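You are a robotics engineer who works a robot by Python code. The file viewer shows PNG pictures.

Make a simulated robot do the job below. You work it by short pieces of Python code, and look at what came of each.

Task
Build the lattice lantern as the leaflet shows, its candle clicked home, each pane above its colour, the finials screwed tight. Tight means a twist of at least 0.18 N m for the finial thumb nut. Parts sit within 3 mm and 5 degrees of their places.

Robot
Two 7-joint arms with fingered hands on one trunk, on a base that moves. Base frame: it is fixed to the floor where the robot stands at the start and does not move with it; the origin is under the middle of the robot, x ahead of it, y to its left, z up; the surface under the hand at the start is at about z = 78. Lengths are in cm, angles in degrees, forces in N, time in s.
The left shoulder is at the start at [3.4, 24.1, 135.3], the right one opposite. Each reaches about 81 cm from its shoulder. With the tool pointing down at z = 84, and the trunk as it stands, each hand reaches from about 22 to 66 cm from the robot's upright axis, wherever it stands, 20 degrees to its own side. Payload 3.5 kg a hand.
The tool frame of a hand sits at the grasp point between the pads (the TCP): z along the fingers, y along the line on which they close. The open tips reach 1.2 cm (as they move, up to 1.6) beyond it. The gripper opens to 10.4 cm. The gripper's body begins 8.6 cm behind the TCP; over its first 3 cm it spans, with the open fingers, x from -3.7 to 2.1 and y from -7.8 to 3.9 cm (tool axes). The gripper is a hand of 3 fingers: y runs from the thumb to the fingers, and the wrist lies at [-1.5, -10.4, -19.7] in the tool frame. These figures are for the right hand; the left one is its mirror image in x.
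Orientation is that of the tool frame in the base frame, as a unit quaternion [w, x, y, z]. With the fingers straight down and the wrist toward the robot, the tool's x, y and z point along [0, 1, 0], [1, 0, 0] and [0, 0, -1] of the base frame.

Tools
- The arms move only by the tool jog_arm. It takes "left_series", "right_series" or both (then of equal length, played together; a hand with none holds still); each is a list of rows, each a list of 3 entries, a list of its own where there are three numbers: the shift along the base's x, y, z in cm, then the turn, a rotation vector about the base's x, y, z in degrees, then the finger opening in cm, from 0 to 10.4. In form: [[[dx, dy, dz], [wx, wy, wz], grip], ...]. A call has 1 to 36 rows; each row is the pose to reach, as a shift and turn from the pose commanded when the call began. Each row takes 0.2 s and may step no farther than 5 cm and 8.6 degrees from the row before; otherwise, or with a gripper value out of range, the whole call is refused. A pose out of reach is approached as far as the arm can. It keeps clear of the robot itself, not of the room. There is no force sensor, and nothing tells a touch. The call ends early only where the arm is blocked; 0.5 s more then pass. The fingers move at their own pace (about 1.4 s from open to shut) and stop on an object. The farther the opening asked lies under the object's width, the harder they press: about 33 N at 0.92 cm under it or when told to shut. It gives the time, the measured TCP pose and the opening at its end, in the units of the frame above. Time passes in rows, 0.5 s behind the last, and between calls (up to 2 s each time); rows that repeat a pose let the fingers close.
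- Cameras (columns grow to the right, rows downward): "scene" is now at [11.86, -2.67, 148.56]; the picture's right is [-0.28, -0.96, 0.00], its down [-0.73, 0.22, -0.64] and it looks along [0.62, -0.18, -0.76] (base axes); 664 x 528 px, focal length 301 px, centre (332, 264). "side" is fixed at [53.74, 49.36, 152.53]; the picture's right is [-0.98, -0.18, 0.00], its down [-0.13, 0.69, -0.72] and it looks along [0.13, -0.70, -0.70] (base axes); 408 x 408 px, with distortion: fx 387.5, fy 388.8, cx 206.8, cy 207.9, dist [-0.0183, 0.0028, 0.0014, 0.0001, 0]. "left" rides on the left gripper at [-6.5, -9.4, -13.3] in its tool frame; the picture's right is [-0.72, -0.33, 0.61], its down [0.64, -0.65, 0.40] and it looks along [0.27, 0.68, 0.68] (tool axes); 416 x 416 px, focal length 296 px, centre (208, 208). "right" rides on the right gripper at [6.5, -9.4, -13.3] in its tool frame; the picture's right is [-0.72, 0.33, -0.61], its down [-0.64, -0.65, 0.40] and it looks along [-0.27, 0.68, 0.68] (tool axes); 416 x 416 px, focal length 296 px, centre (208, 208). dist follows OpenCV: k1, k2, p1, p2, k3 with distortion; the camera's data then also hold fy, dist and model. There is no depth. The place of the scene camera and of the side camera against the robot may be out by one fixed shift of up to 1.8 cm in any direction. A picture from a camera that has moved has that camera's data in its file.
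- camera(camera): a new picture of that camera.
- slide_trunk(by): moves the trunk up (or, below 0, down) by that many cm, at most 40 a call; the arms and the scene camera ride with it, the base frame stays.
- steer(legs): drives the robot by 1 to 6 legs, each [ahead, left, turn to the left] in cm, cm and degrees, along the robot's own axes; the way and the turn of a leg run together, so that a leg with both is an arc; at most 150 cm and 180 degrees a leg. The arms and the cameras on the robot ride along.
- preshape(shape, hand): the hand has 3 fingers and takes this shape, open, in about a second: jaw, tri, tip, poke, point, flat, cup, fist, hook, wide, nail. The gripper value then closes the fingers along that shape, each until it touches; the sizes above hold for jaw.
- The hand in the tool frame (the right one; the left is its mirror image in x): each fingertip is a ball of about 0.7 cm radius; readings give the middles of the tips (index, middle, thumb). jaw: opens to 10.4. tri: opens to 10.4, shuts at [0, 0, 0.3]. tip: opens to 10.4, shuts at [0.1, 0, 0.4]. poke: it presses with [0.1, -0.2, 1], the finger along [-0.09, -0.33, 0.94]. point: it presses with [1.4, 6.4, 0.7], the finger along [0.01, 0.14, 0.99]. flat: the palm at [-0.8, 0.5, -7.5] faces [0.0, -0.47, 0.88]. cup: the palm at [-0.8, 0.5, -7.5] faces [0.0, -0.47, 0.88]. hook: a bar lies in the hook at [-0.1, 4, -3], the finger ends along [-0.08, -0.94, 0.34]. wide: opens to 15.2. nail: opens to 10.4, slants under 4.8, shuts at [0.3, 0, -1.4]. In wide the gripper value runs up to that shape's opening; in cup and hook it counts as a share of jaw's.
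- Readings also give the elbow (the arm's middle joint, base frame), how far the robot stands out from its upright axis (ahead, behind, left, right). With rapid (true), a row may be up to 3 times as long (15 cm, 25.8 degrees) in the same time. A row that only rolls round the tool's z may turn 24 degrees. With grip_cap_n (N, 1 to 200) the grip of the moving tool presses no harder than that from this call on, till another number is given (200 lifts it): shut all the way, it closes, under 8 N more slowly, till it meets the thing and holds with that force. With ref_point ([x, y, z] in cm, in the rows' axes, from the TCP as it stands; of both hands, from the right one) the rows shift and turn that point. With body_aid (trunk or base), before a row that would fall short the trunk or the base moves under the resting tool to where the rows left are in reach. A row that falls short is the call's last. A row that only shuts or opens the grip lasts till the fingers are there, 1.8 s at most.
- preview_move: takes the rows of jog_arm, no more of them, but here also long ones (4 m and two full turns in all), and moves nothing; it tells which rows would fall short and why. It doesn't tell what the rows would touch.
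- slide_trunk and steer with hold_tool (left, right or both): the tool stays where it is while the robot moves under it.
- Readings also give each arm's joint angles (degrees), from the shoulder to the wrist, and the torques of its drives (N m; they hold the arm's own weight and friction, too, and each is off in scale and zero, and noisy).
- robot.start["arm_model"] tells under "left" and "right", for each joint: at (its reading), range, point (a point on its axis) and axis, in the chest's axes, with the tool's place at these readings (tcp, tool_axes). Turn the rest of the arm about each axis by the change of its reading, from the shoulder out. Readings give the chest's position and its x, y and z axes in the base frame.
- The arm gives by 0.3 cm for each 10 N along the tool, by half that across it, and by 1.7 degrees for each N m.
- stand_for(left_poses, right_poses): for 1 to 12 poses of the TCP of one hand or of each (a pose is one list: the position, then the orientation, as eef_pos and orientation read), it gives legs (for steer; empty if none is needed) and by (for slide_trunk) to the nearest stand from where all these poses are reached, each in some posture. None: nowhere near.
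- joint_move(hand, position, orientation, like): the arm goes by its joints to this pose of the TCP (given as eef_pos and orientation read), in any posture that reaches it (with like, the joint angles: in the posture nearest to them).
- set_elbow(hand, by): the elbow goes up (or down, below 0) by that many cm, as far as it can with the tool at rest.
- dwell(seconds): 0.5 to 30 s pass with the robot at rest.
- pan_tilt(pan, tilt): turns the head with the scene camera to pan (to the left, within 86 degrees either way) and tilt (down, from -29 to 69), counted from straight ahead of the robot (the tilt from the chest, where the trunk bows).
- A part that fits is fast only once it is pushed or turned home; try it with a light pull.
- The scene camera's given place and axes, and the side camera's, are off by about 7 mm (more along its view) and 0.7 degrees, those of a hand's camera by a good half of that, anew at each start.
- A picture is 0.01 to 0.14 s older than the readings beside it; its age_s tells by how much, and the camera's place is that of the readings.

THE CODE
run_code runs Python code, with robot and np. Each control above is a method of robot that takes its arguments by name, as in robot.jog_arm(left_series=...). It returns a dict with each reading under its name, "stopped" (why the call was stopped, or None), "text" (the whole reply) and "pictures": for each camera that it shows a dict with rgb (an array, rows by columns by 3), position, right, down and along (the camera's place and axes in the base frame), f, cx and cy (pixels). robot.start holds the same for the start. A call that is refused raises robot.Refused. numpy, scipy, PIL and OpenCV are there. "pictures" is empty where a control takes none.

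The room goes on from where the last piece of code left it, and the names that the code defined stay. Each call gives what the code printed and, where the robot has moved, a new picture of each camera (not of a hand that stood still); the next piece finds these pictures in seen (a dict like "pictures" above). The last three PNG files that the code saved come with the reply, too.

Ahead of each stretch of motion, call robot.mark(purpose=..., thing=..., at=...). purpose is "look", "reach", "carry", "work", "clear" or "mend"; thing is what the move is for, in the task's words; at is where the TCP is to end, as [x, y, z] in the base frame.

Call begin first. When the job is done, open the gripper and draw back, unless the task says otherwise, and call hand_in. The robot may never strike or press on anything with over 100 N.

Request:
begin()

```text
The code runs in /workdir/runs/start0.
time: 0.0
left_eef_pos: [40.77, 3.31, 110.14]
left_orientation: [0.001, 0.707, 0.708, 0.001]
left_width: 10.37
left_shape: jaw
left_fingertips: [[-0.56, 5.81, 0.27], [1.05, 5.89, 0.51], [-0.03, -5.93, 0.21]]
left_joint angles: [26.4, -6.9, -37.4, 121.3, -14.5, -114.3, 29.8]
left_joint torques: [9.97, -3.57, 0.94, 3.48, -0.36, 0.55, 0.2]
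left_elbow: [17.81, 18.69, 108.96]
right_eef_pos: [44.14, -38.08, 109.32]
right_orientation: [0.0, 0.707, 0.708, 0.0]
right_width: 10.36
right_shape: jaw
right_fingertips: [[0.63, 5.8, 0.26], [-1.12, 5.89, 0.38], [-0.01, -5.87, 0.23]]
right_joint angles: [13.0, 57.2, -3.0, 118.4, 48.0, -78.9, 25.6]
right_joint torques: [6.76, 8.52, 5.09, 3.22, -0.31, 0.61, -0.13]
right_elbow: [9.42, -49.4, 119.49]
trunk travel left (down, up): [-44.8, 30.6]
robot x, y, heading: [0.13, -0.18, -0.1]
stands out: [51.9, 24.0, 29.9, 56.9]
chest position: [1.47, 0.04, 135.44]
chest axes: [[0.9992, 0.0, -0.0398], [0.0, 1.0, 0.0], [0.0398, 0.0, 0.9992]]
head pan, tilt: [-16.5, 49.9]
at 0 s; pictures: scene, right, left, side
```

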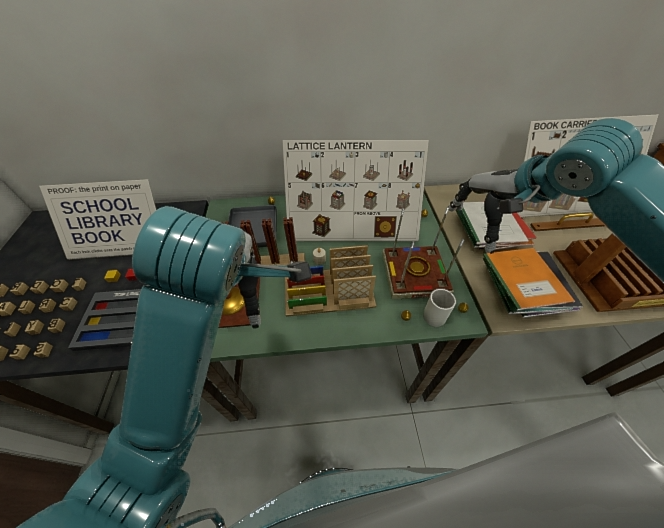

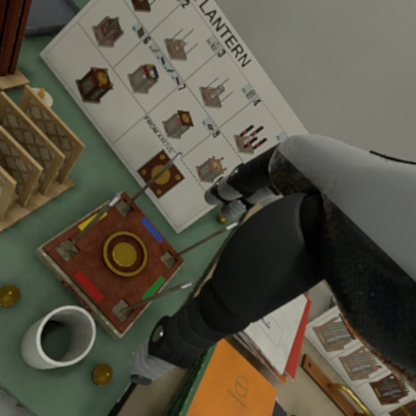

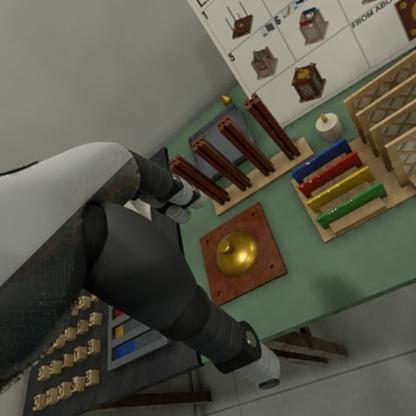

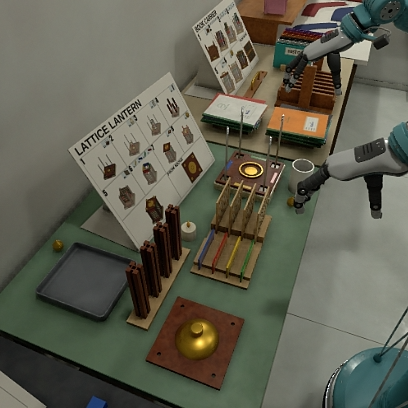

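```python
from PIL import Image
import numpy as np, cv2
print(robot.start.keys())
P=robot.start['pictures']
for k,v in P.items():
    print(k,{a:(b if a!='rgb' else b.shape) for a,b in v.items()})
def crop(pic,box,s,name):
    im=Image.fromarray(pic['rgb'] if isinstance(pic,dict) else pic).crop(box)
    im=im.resize((int(im.width*s),int(im.height*s)),Image.LANCZOS); im.save(name); return name
crop(P['scene'],(275,130,440,250),7,'a.png')
crop(P['scene'],(200,190,490,350),4.5,'b.png')
crop(P['side'],(20,60,330,400),3.5,'c.png')
print(robot.start['arm_model'])
```

```text
dict_keys(['stopped', 'text', 'time', 'left_eef_pos', 'left_orientation', 'left_width', 'left_shape', 'left_fingertips', 'left_joint angles', 'left_joint torques', 'left_elbow', 'right_eef_pos', 'right_orientation', 'right_width', 'right_shape', 'right_fingertips', 'right_joint angles', 'right_joint torques', 'right_elbow', 'trunk travel left (down, up)', 'robot x, y, heading', 'stands out', 'chest position', 'chest axes', 'head pan, tilt', 'pictures', 'arm_model'])
scene {'position': array([ 11.86,  -2.67, 148.56]), 'right': array([-0.2843, -0.9587,  0.    ]), 'down': array([-0.7331,  0.2174, -0.6444]), 'along': array([ 0.6178, -0.1832, -0.7647]), 'f': 301.0, 'cx': 332.0, 'cy': 264.0, 'age_s': 0.099, 'rgb': (528, 664, 3)}
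right {'position': array([ 34.89, -31.55, 122.49]), 'right': array([ 0.3268, -0.7185,  0.6141]), 'down': array([-0.6518, -0.6419, -0.4041]), 'along': array([ 0.6844, -0.2681, -0.678 ]), 'f': 296.3, 'cx': 208.0, 'cy': 208.0, 'age_s': 0.098, 'rgb': (416, 416, 3)}
left {'position': array([ 31.37,  -3.04, 123.52]), 'right': array([-0.3264, -0.7192, -0.6134]), 'down': array([-0.6515,  0.6413, -0.4054]), 'along': array([ 0.6849,  0.2673, -0.6778]), 'f': 296.3, 'cx': 208.0, 'cy': 208.0, 'age_s': 0.089, 'rgb': (416, 416, 3)}
side {'position': array([ 53.74,  49.36, 152.53]), 'right': array([-0.983 , -0.1836,  0.    ]), 'down': array([-0.1283,  0.6867, -0.7155]), 'along': array([ 0.1314, -0.7034, -0.6986]), 'f': 387.5, 'cx': 206.8, 'cy': 207.9, 'fy': 388.8, 'dist': array([-0.0183,  0.0028,  0.0014,  0.0001,  0.    ]), 'model': 'radial', 'age_s': 0.095, 'rgb': (408, 408, 3)}
{'left': {'at': [26.42, -6.88, -37.41, 121.26, -14.5, -114.33, 29.84], 'range': [[-66.0, 170.0], [-23.0, 147.0], [-147.0, 147.0], [2.0, 144.0], [-164.0, 164.0], [-115.0, 115.0], [-172.0, 172.0]], 'point': [[2.0, 17.35, 0.0], [2.0, 24.05, 0.0], [6.0, 22.97, -8.04], [17.27, 18.7, -25.61], [22.5, 13.47, -19.87], [29.15, 4.89, -4.36], [32.63, 4.89, -8.62]], 'axis': [[0.0, -1.0, 0.0], [0.8955, 0.0, 0.445], [-0.4418, 0.1198, 0.8891], [-0.5865, -0.7885, -0.1851], [-0.3511, 0.4534, -0.8192], [-0.385, -0.8674, -0.3151], [-0.6331, -0.0001, 0.7741]], 'slides': [False, False, False, False, False, False, False], 'tcp': [40.37, 3.38, -23.66], 'tool_axes': [[-0.0001, 1.0, 0.0001], [0.9992, 0.0001, 0.0398], [0.0398, 0.0001, -0.9992]]}, 'right': {'at': [13.0, 57.16, -2.97, 118.41, 48.0, -78.95, 25.57], 'range': [[-66.0, 170.0], [-23.0, 147.0], [-147.0, 147.0], [2.0, 144.0], [-164.0, 164.0], [-115.0, 115.0], [-172.0, 172.0]], 'point':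 [[2.0, -17.35, 0.0], [2.0, -24.05, 0.0], [3.1, -31.65, -4.78], [8.5, -49.31, -15.41], [17.34, -47.61, -12.83], [32.61, -39.58, -5.04], [36.09, -39.58, -9.29]], 'axis': [[0.0, -1.0, 0.0], [-0.9744, 0.0, -0.2249], [0.122, -0.8402, -0.5284], [-0.1383, -0.5416, 0.8292], [0.8064, 0.4245, 0.4117], [0.3347, -0.9016, 0.274], [0.633, -0.0002, -0.7741]], 'slides': [False, False, False, False, False, False, False], 'tcp': [43.82, -38.08, -24.33], 'tool_axes': [[-0.0006, 1.0, -0.0008], [0.9992, 0.0006, 0.0397], [0.0397, -0.0008, -0.9992]]}}
at 0 s; pictures: a.png, b.png, c.png
```

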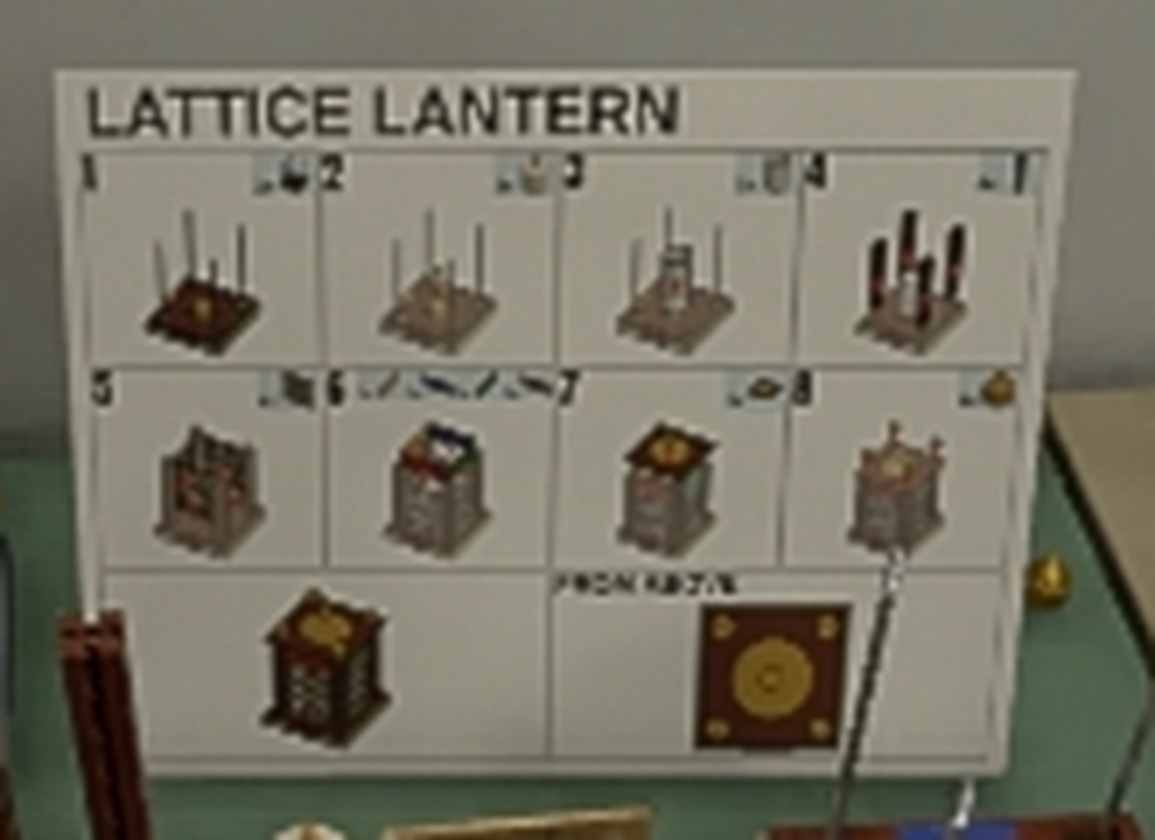

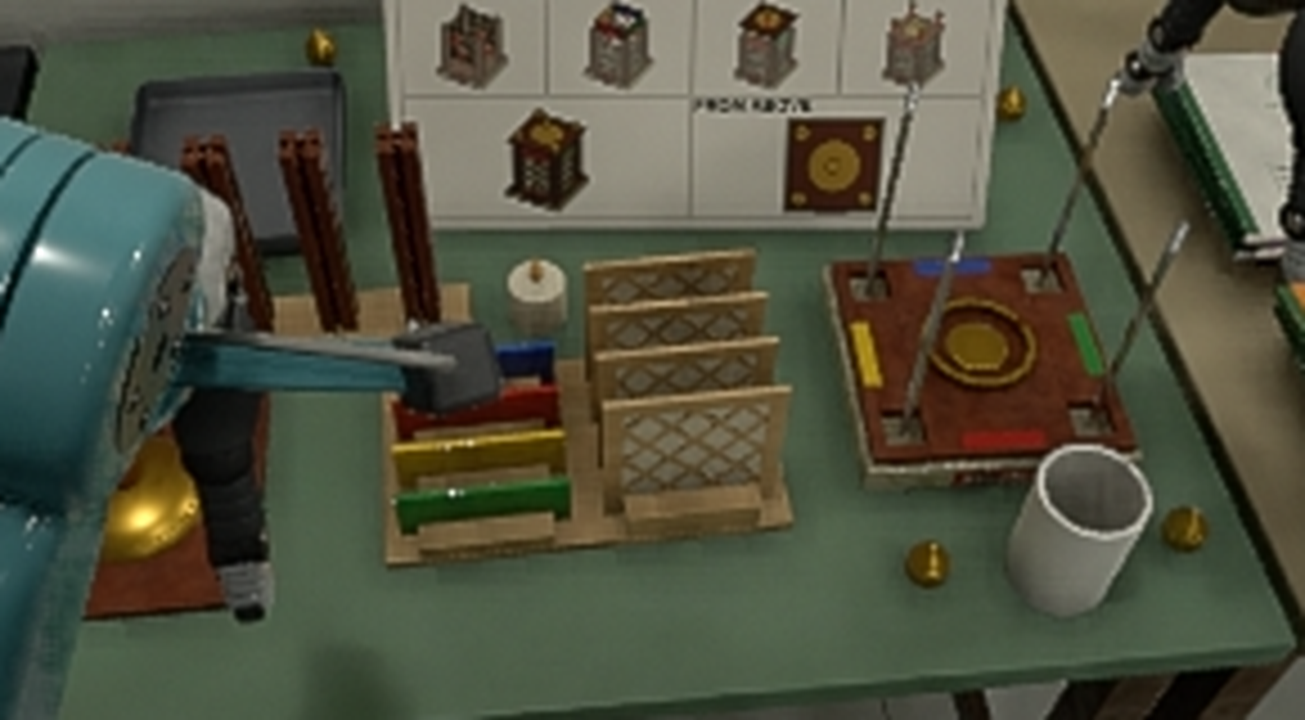

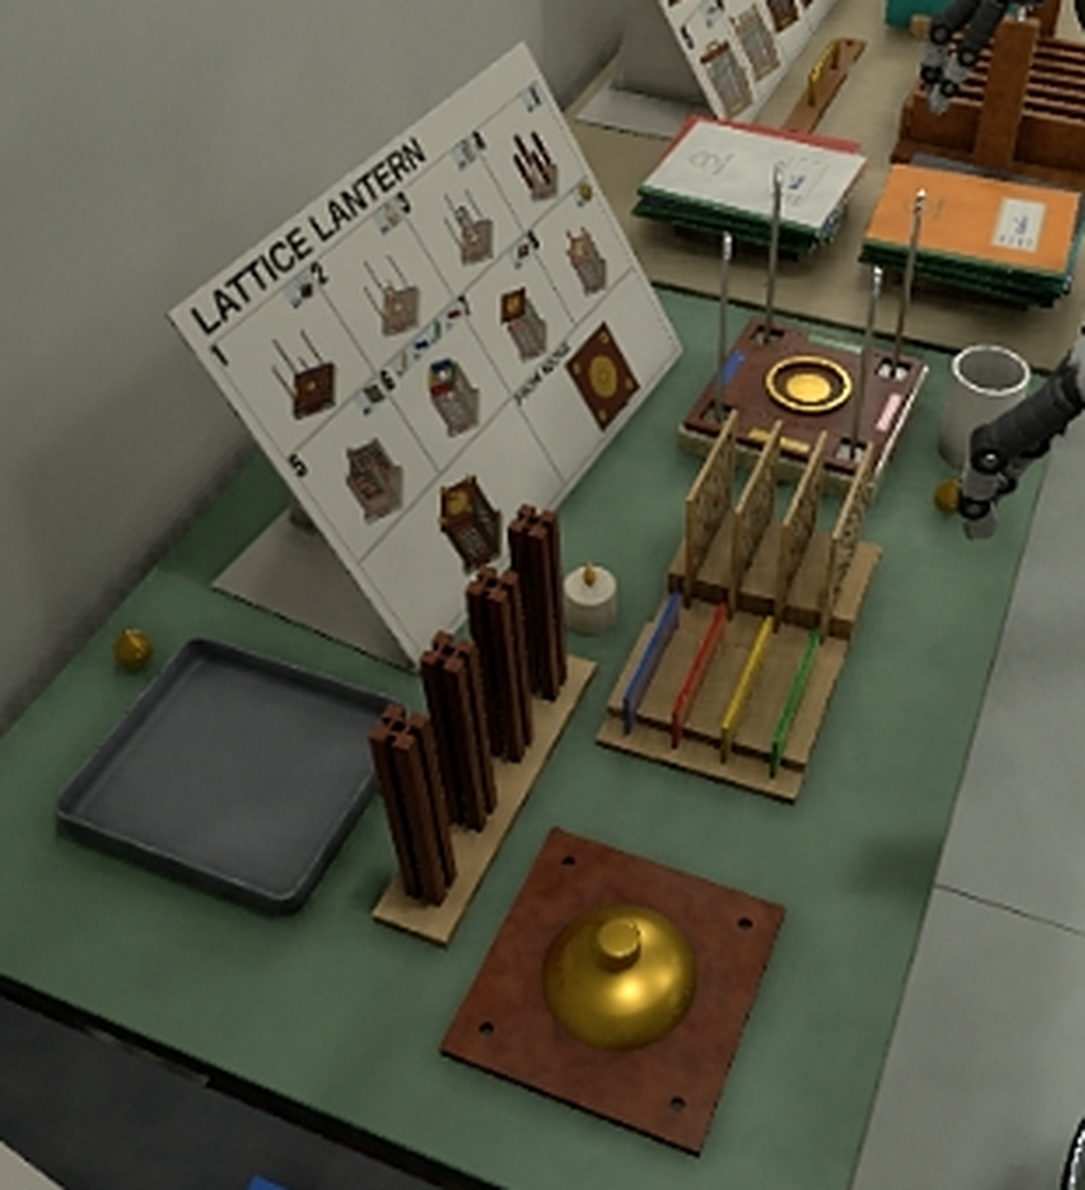

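```python
crop(P['right'],(30,0,300,240),5,'a.png')
crop(P['right'],(0,130,260,416),4.5,'b.png')
crop(P['left'],(150,0,416,320),4,'c.png')
print(robot.start['text'])
```

```text
time: 0.0
left_eef_pos: [40.77, 3.31, 110.14]
left_orientation: [0.001, 0.707, 0.708, 0.001]
left_width: 10.37
left_shape: jaw
left_fingertips: [[-0.56, 5.81, 0.27], [1.05, 5.89, 0.51], [-0.03, -5.93, 0.21]]
left_joint angles: [26.4, -6.9, -37.4, 121.3, -14.5, -114.3, 29.8]
left_joint torques: [9.97, -3.57, 0.94, 3.48, -0.36, 0.55, 0.2]
left_elbow: [17.81, 18.69, 108.96]
right_eef_pos: [44.14, -38.08, 109.32]
right_orientation: [0.0, 0.707, 0.708, 0.0]
right_width: 10.36
right_shape: jaw
right_fingertips: [[0.63, 5.8, 0.26], [-1.12, 5.89, 0.38], [-0.01, -5.87, 0.23]]
right_joint angles: [13.0, 57.2, -3.0, 118.4, 48.0, -78.9, 25.6]
right_joint torques: [6.76, 8.52, 5.09, 3.22, -0.31, 0.61, -0.13]
right_elbow: [9.42, -49.4, 119.49]
trunk travel left (down, up): [-44.8, 30.6]
robot x, y, heading: [0.13, -0.18, -0.1]
stands out: [51.9, 24.0, 29.9, 56.9]
chest position: [1.47, 0.04, 135.44]
chest axes: [[0.9992, 0.0, -0.0398], [0.0, 1.0, 0.0], [0.0398, 0.0, 0.9992]]
head pan, tilt: [-16.5, 49.9]
at 0 s; pictures: a.png, b.png, c.png
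```

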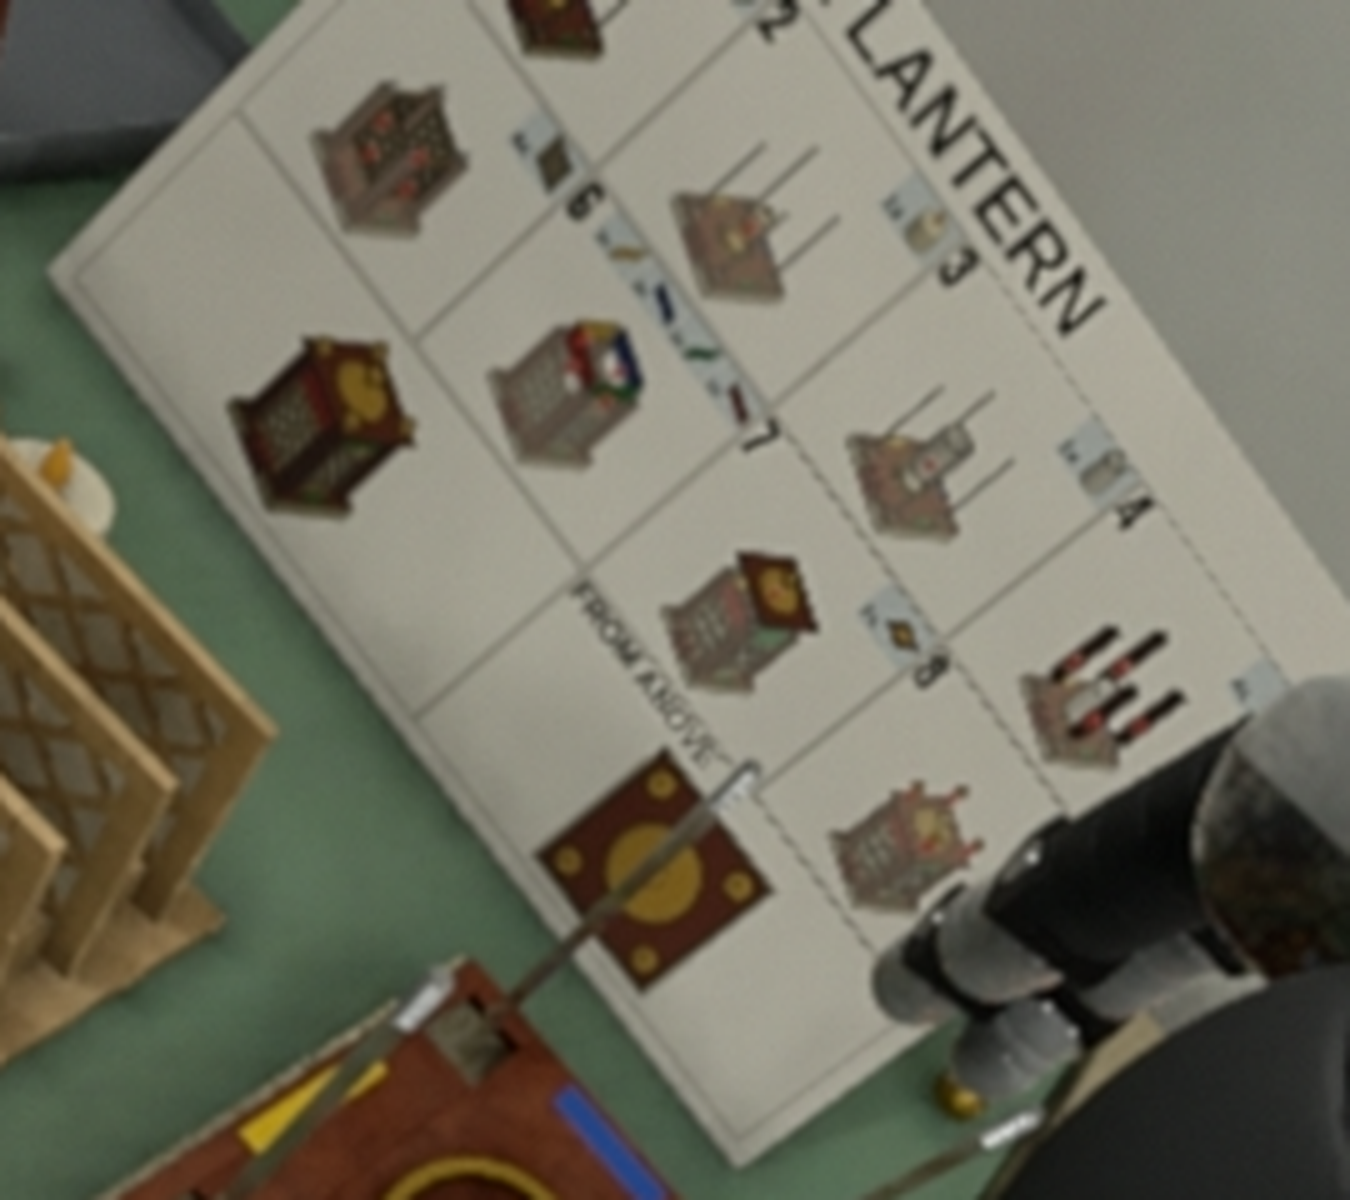

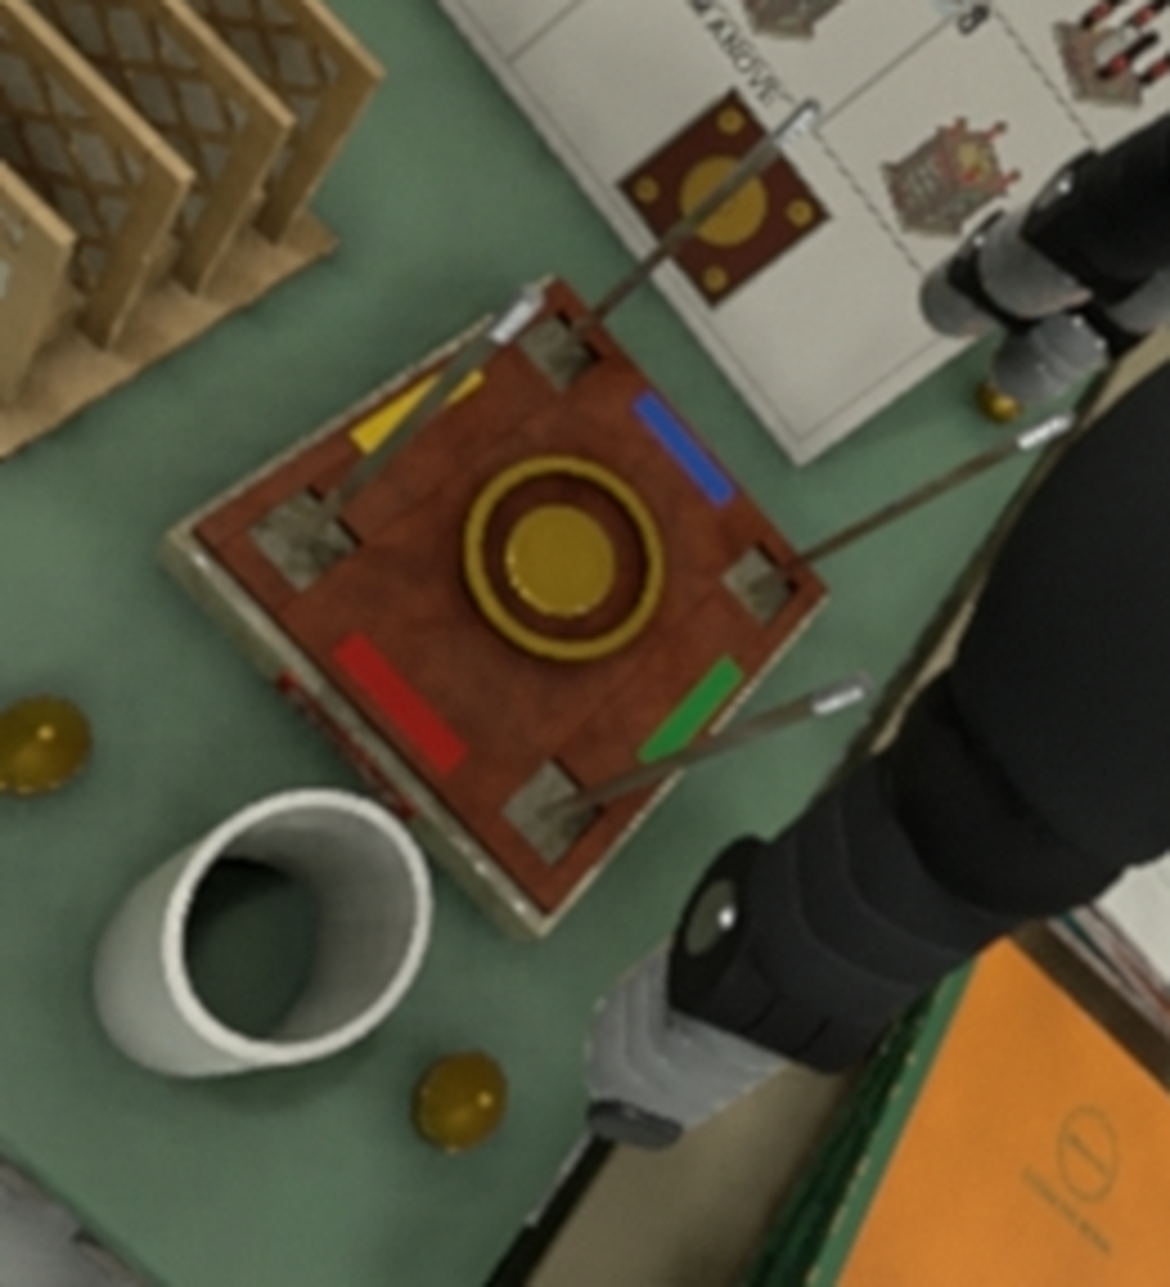

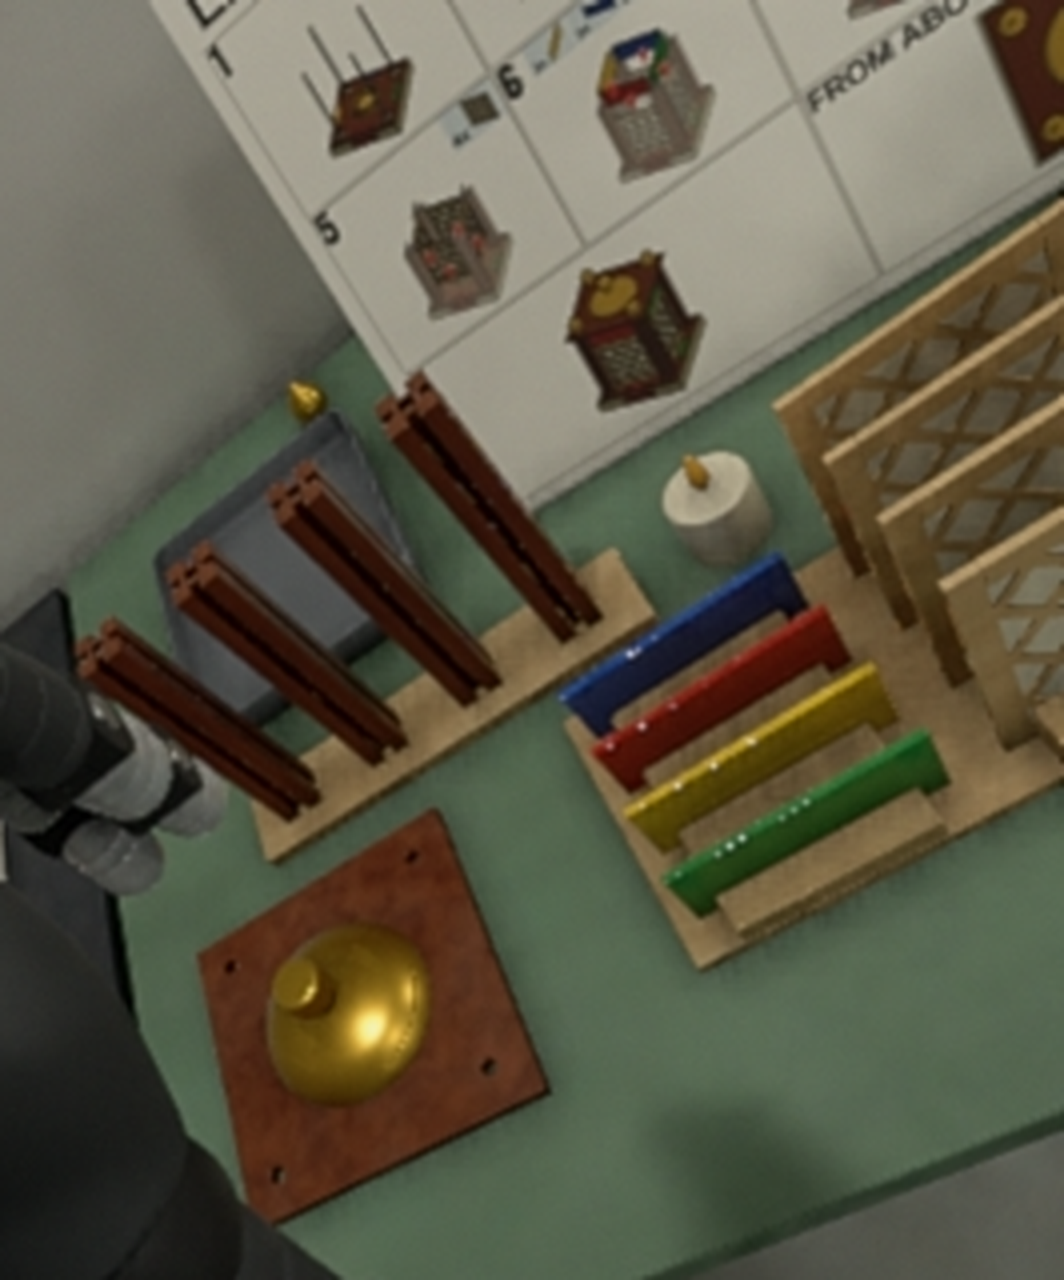

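```python
import numpy as np, cv2, pickle, time
from PIL import Image, ImageDraw
from scipy.spatial.transform import Rotation as Rot
from scipy.optimize import least_squares
np.set_printoptions(precision=2,suppress=True,linewidth=160)
r=robot.camera(camera='right')
print(r.keys()); print(r['text'])
def shot(cam,n=6):
    acc=None
    for i in range(n):
        r=robot.camera(camera=cam); p=r['pictures'][cam]
        acc=p['rgb'].astype(float) if acc is None else acc+p['rgb']
    q=dict(p); q['rgb']=np.clip(acc/n+.5,0,255).astype(np.uint8); q['cam']=cam
    return q
t=time.time()
V={}
for c in ['scene','side','left','right']:
    V['s0_'+c]=shot(c,6)
print(time.time()-t)
print(robot.camera(camera='right')['text'])
def view(pic,box,s,name,grid=10,pts=None,gamma=1.0,lines=None):
    a=pic['rgb'] if isinstance(pic,dict) else pic
    if gamma!=1: a=(255*(a/255.)**gamma).astype(np.uint8)
    x0,y0,x1,y1=[int(v) for v in box]
    im=Image.fromarray(a).crop((x0,y0,x1,y1)); im=im.resize((int(im.width*s),int(im.height*s)),Image.BICUBIC)
    d=ImageDraw.Draw(im)
    T=lambda u,v:((u-x0+.5)*s,(v-y0+.5)*s)
    if grid:
        for u in range((x0//grid+1)*grid,x1,grid):
            X=T(u,0)[0]; d.line([(X,0),(X,6)],fill=(255,255,0)); d.text((X-8,8),str(u),fill=(255,255,0))
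        for v in range((y0//grid+1)*grid,y1,grid):
            Y=T(0,v)[1]; d.line([(0,Y),(6,Y)],fill=(255,255,0)); d.text((8,Y-5),str(v),fill=(255,255,0))
    if pts is not None:
        for u,v in pts:
            X,Y=T(u,v); d.ellipse([X-2,Y-2,X+2,Y+2],outline=(0,255,255))
    if lines is not None:
        for L in lines:
            d.line([T(u,v) for u,v in L],fill=(0,255,255),width=1)
    im.save(name); return im
view(V['s0_scene'],(370,190,480,335),9,'a.png',gamma=.8)
view(V['s0_side'],(200,95,325,220),9,'b.png',gamma=.8)
view(V['s0_right'],(0,140,250,400),5,'c.png',gamma=.8)
```

```text
dict_keys(['stopped', 'text', 'taken', 'pictures'])
taken
9.581906080245972
taken
at 0 s; pictures: a.png, b.png, c.png
```

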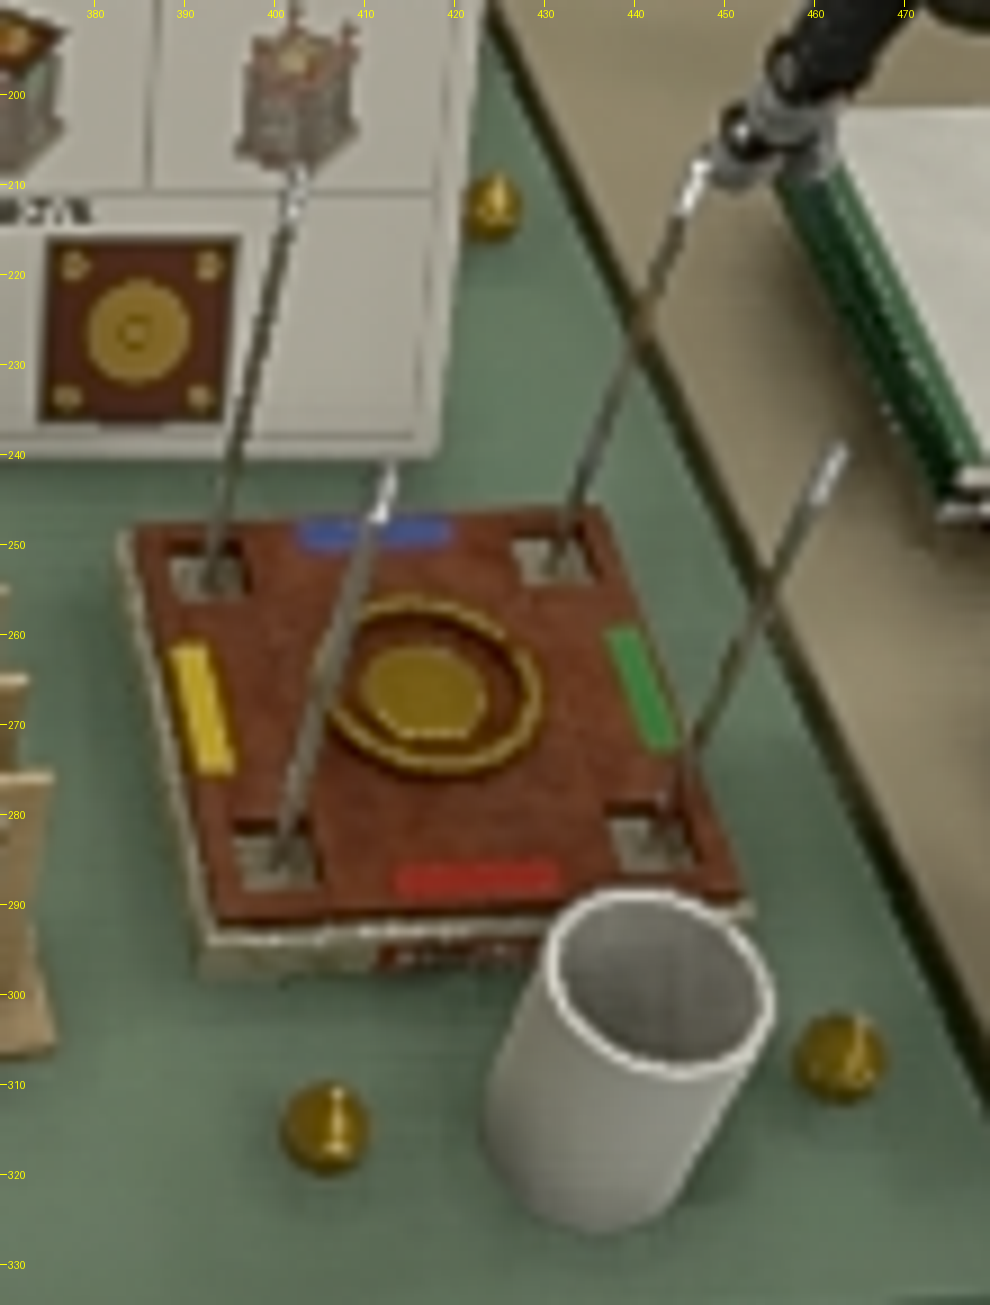

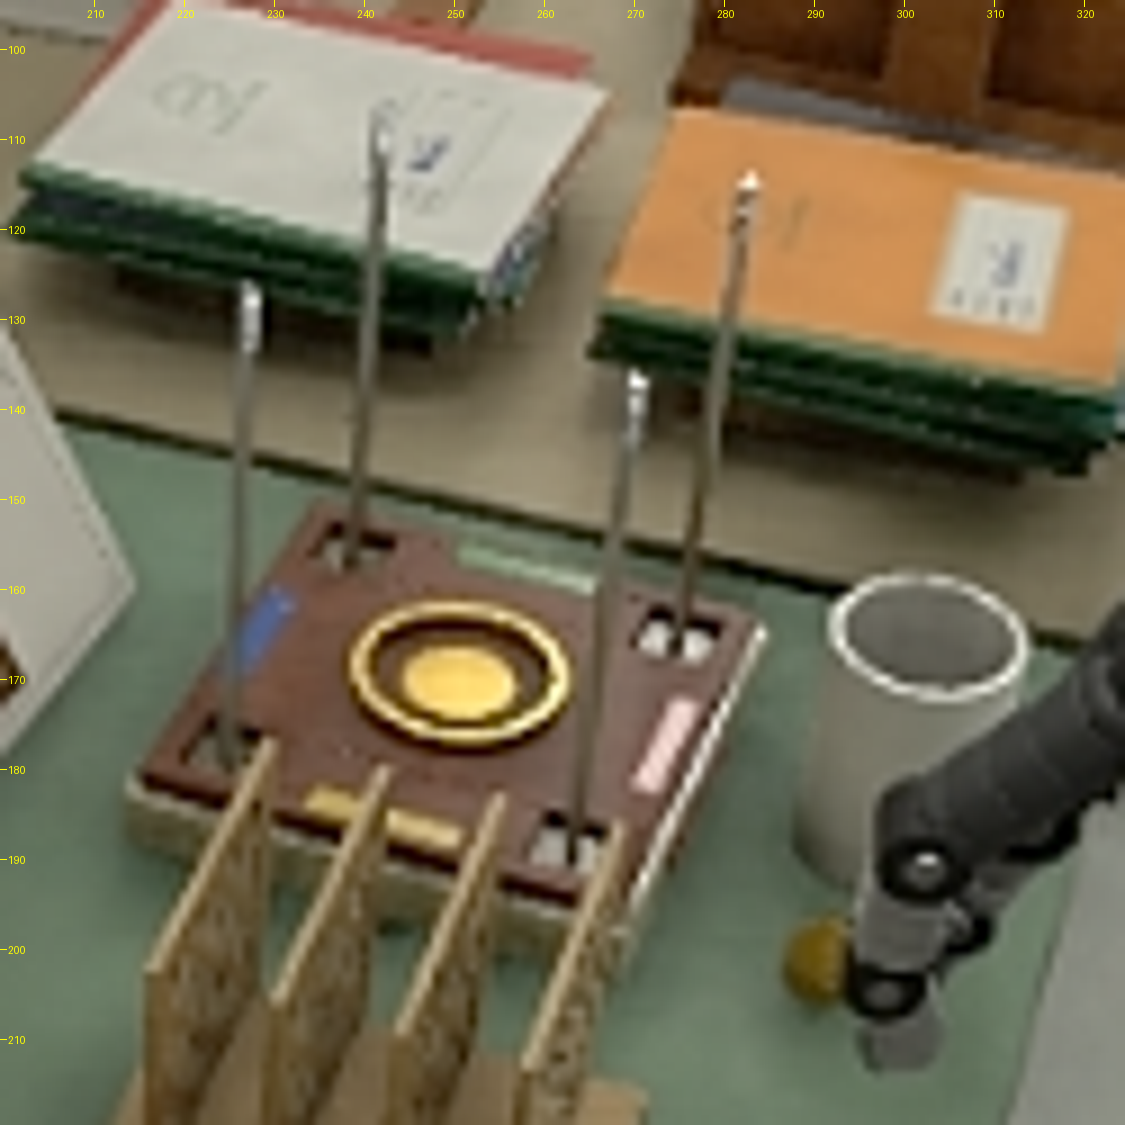

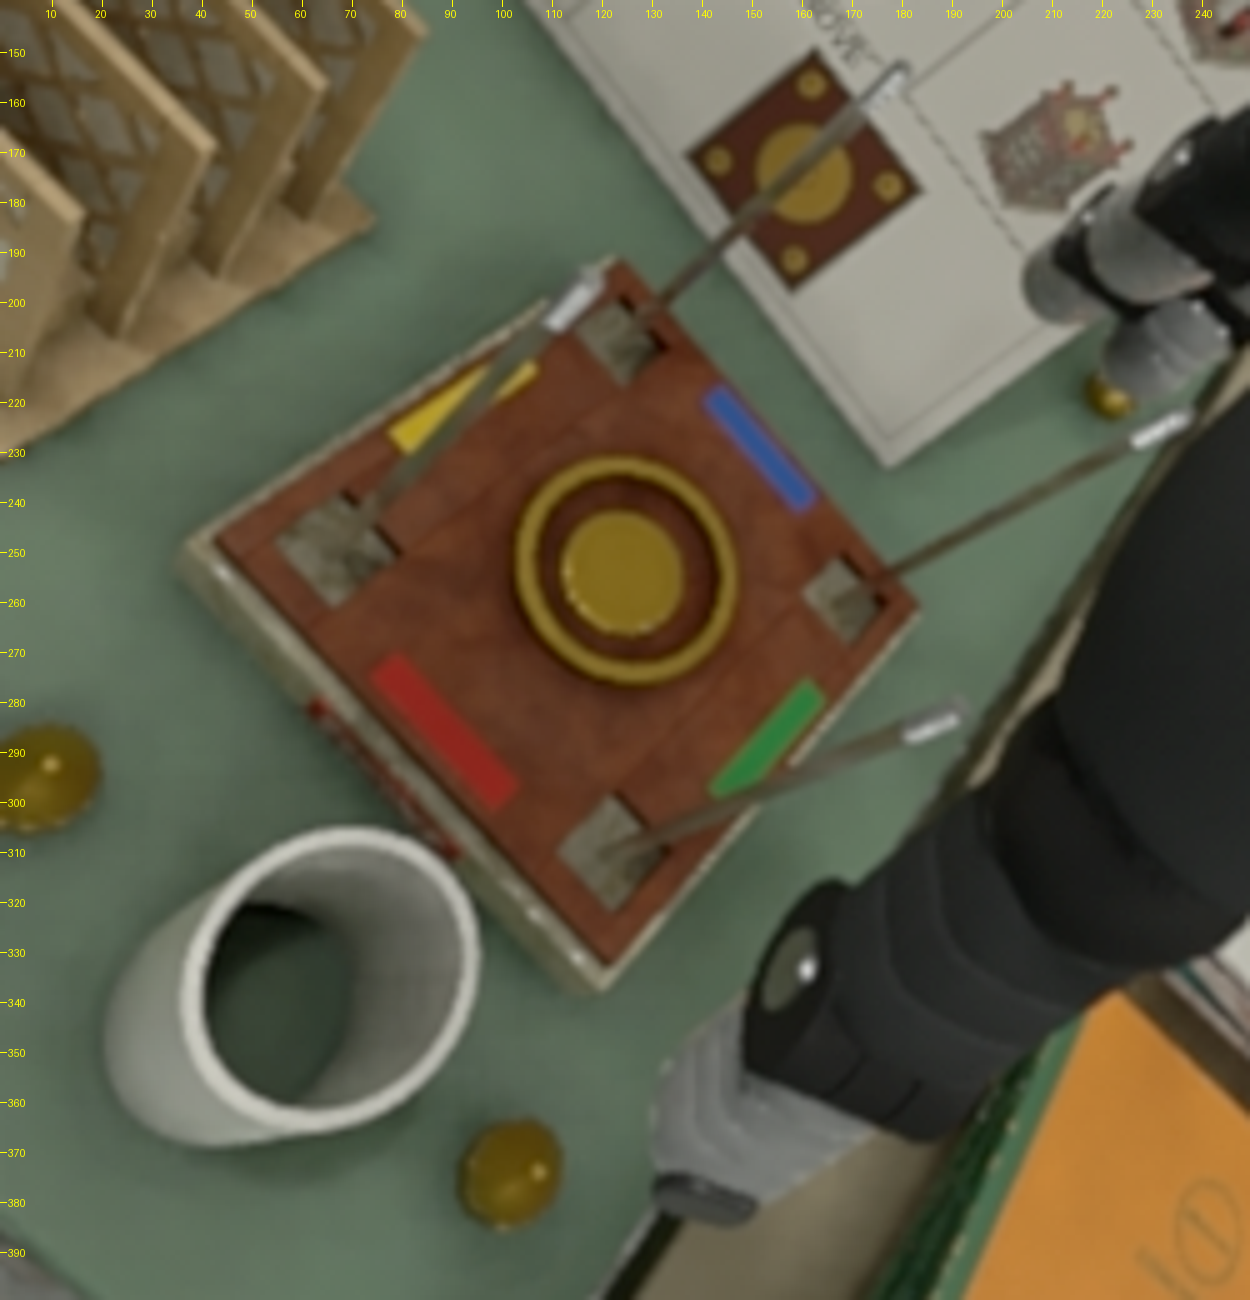

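```python
view(V['s0_scene'],(215,190,390,335),7,'a.png',gamma=.8)
view(V['s0_side'],(115,170,285,400),6,'b.png',gamma=.8)
view(V['s0_left'],(160,70,416,315),5,'c.png',gamma=.8)
```

```text
at 0 s; pictures: a.png, b.png, c.png
```

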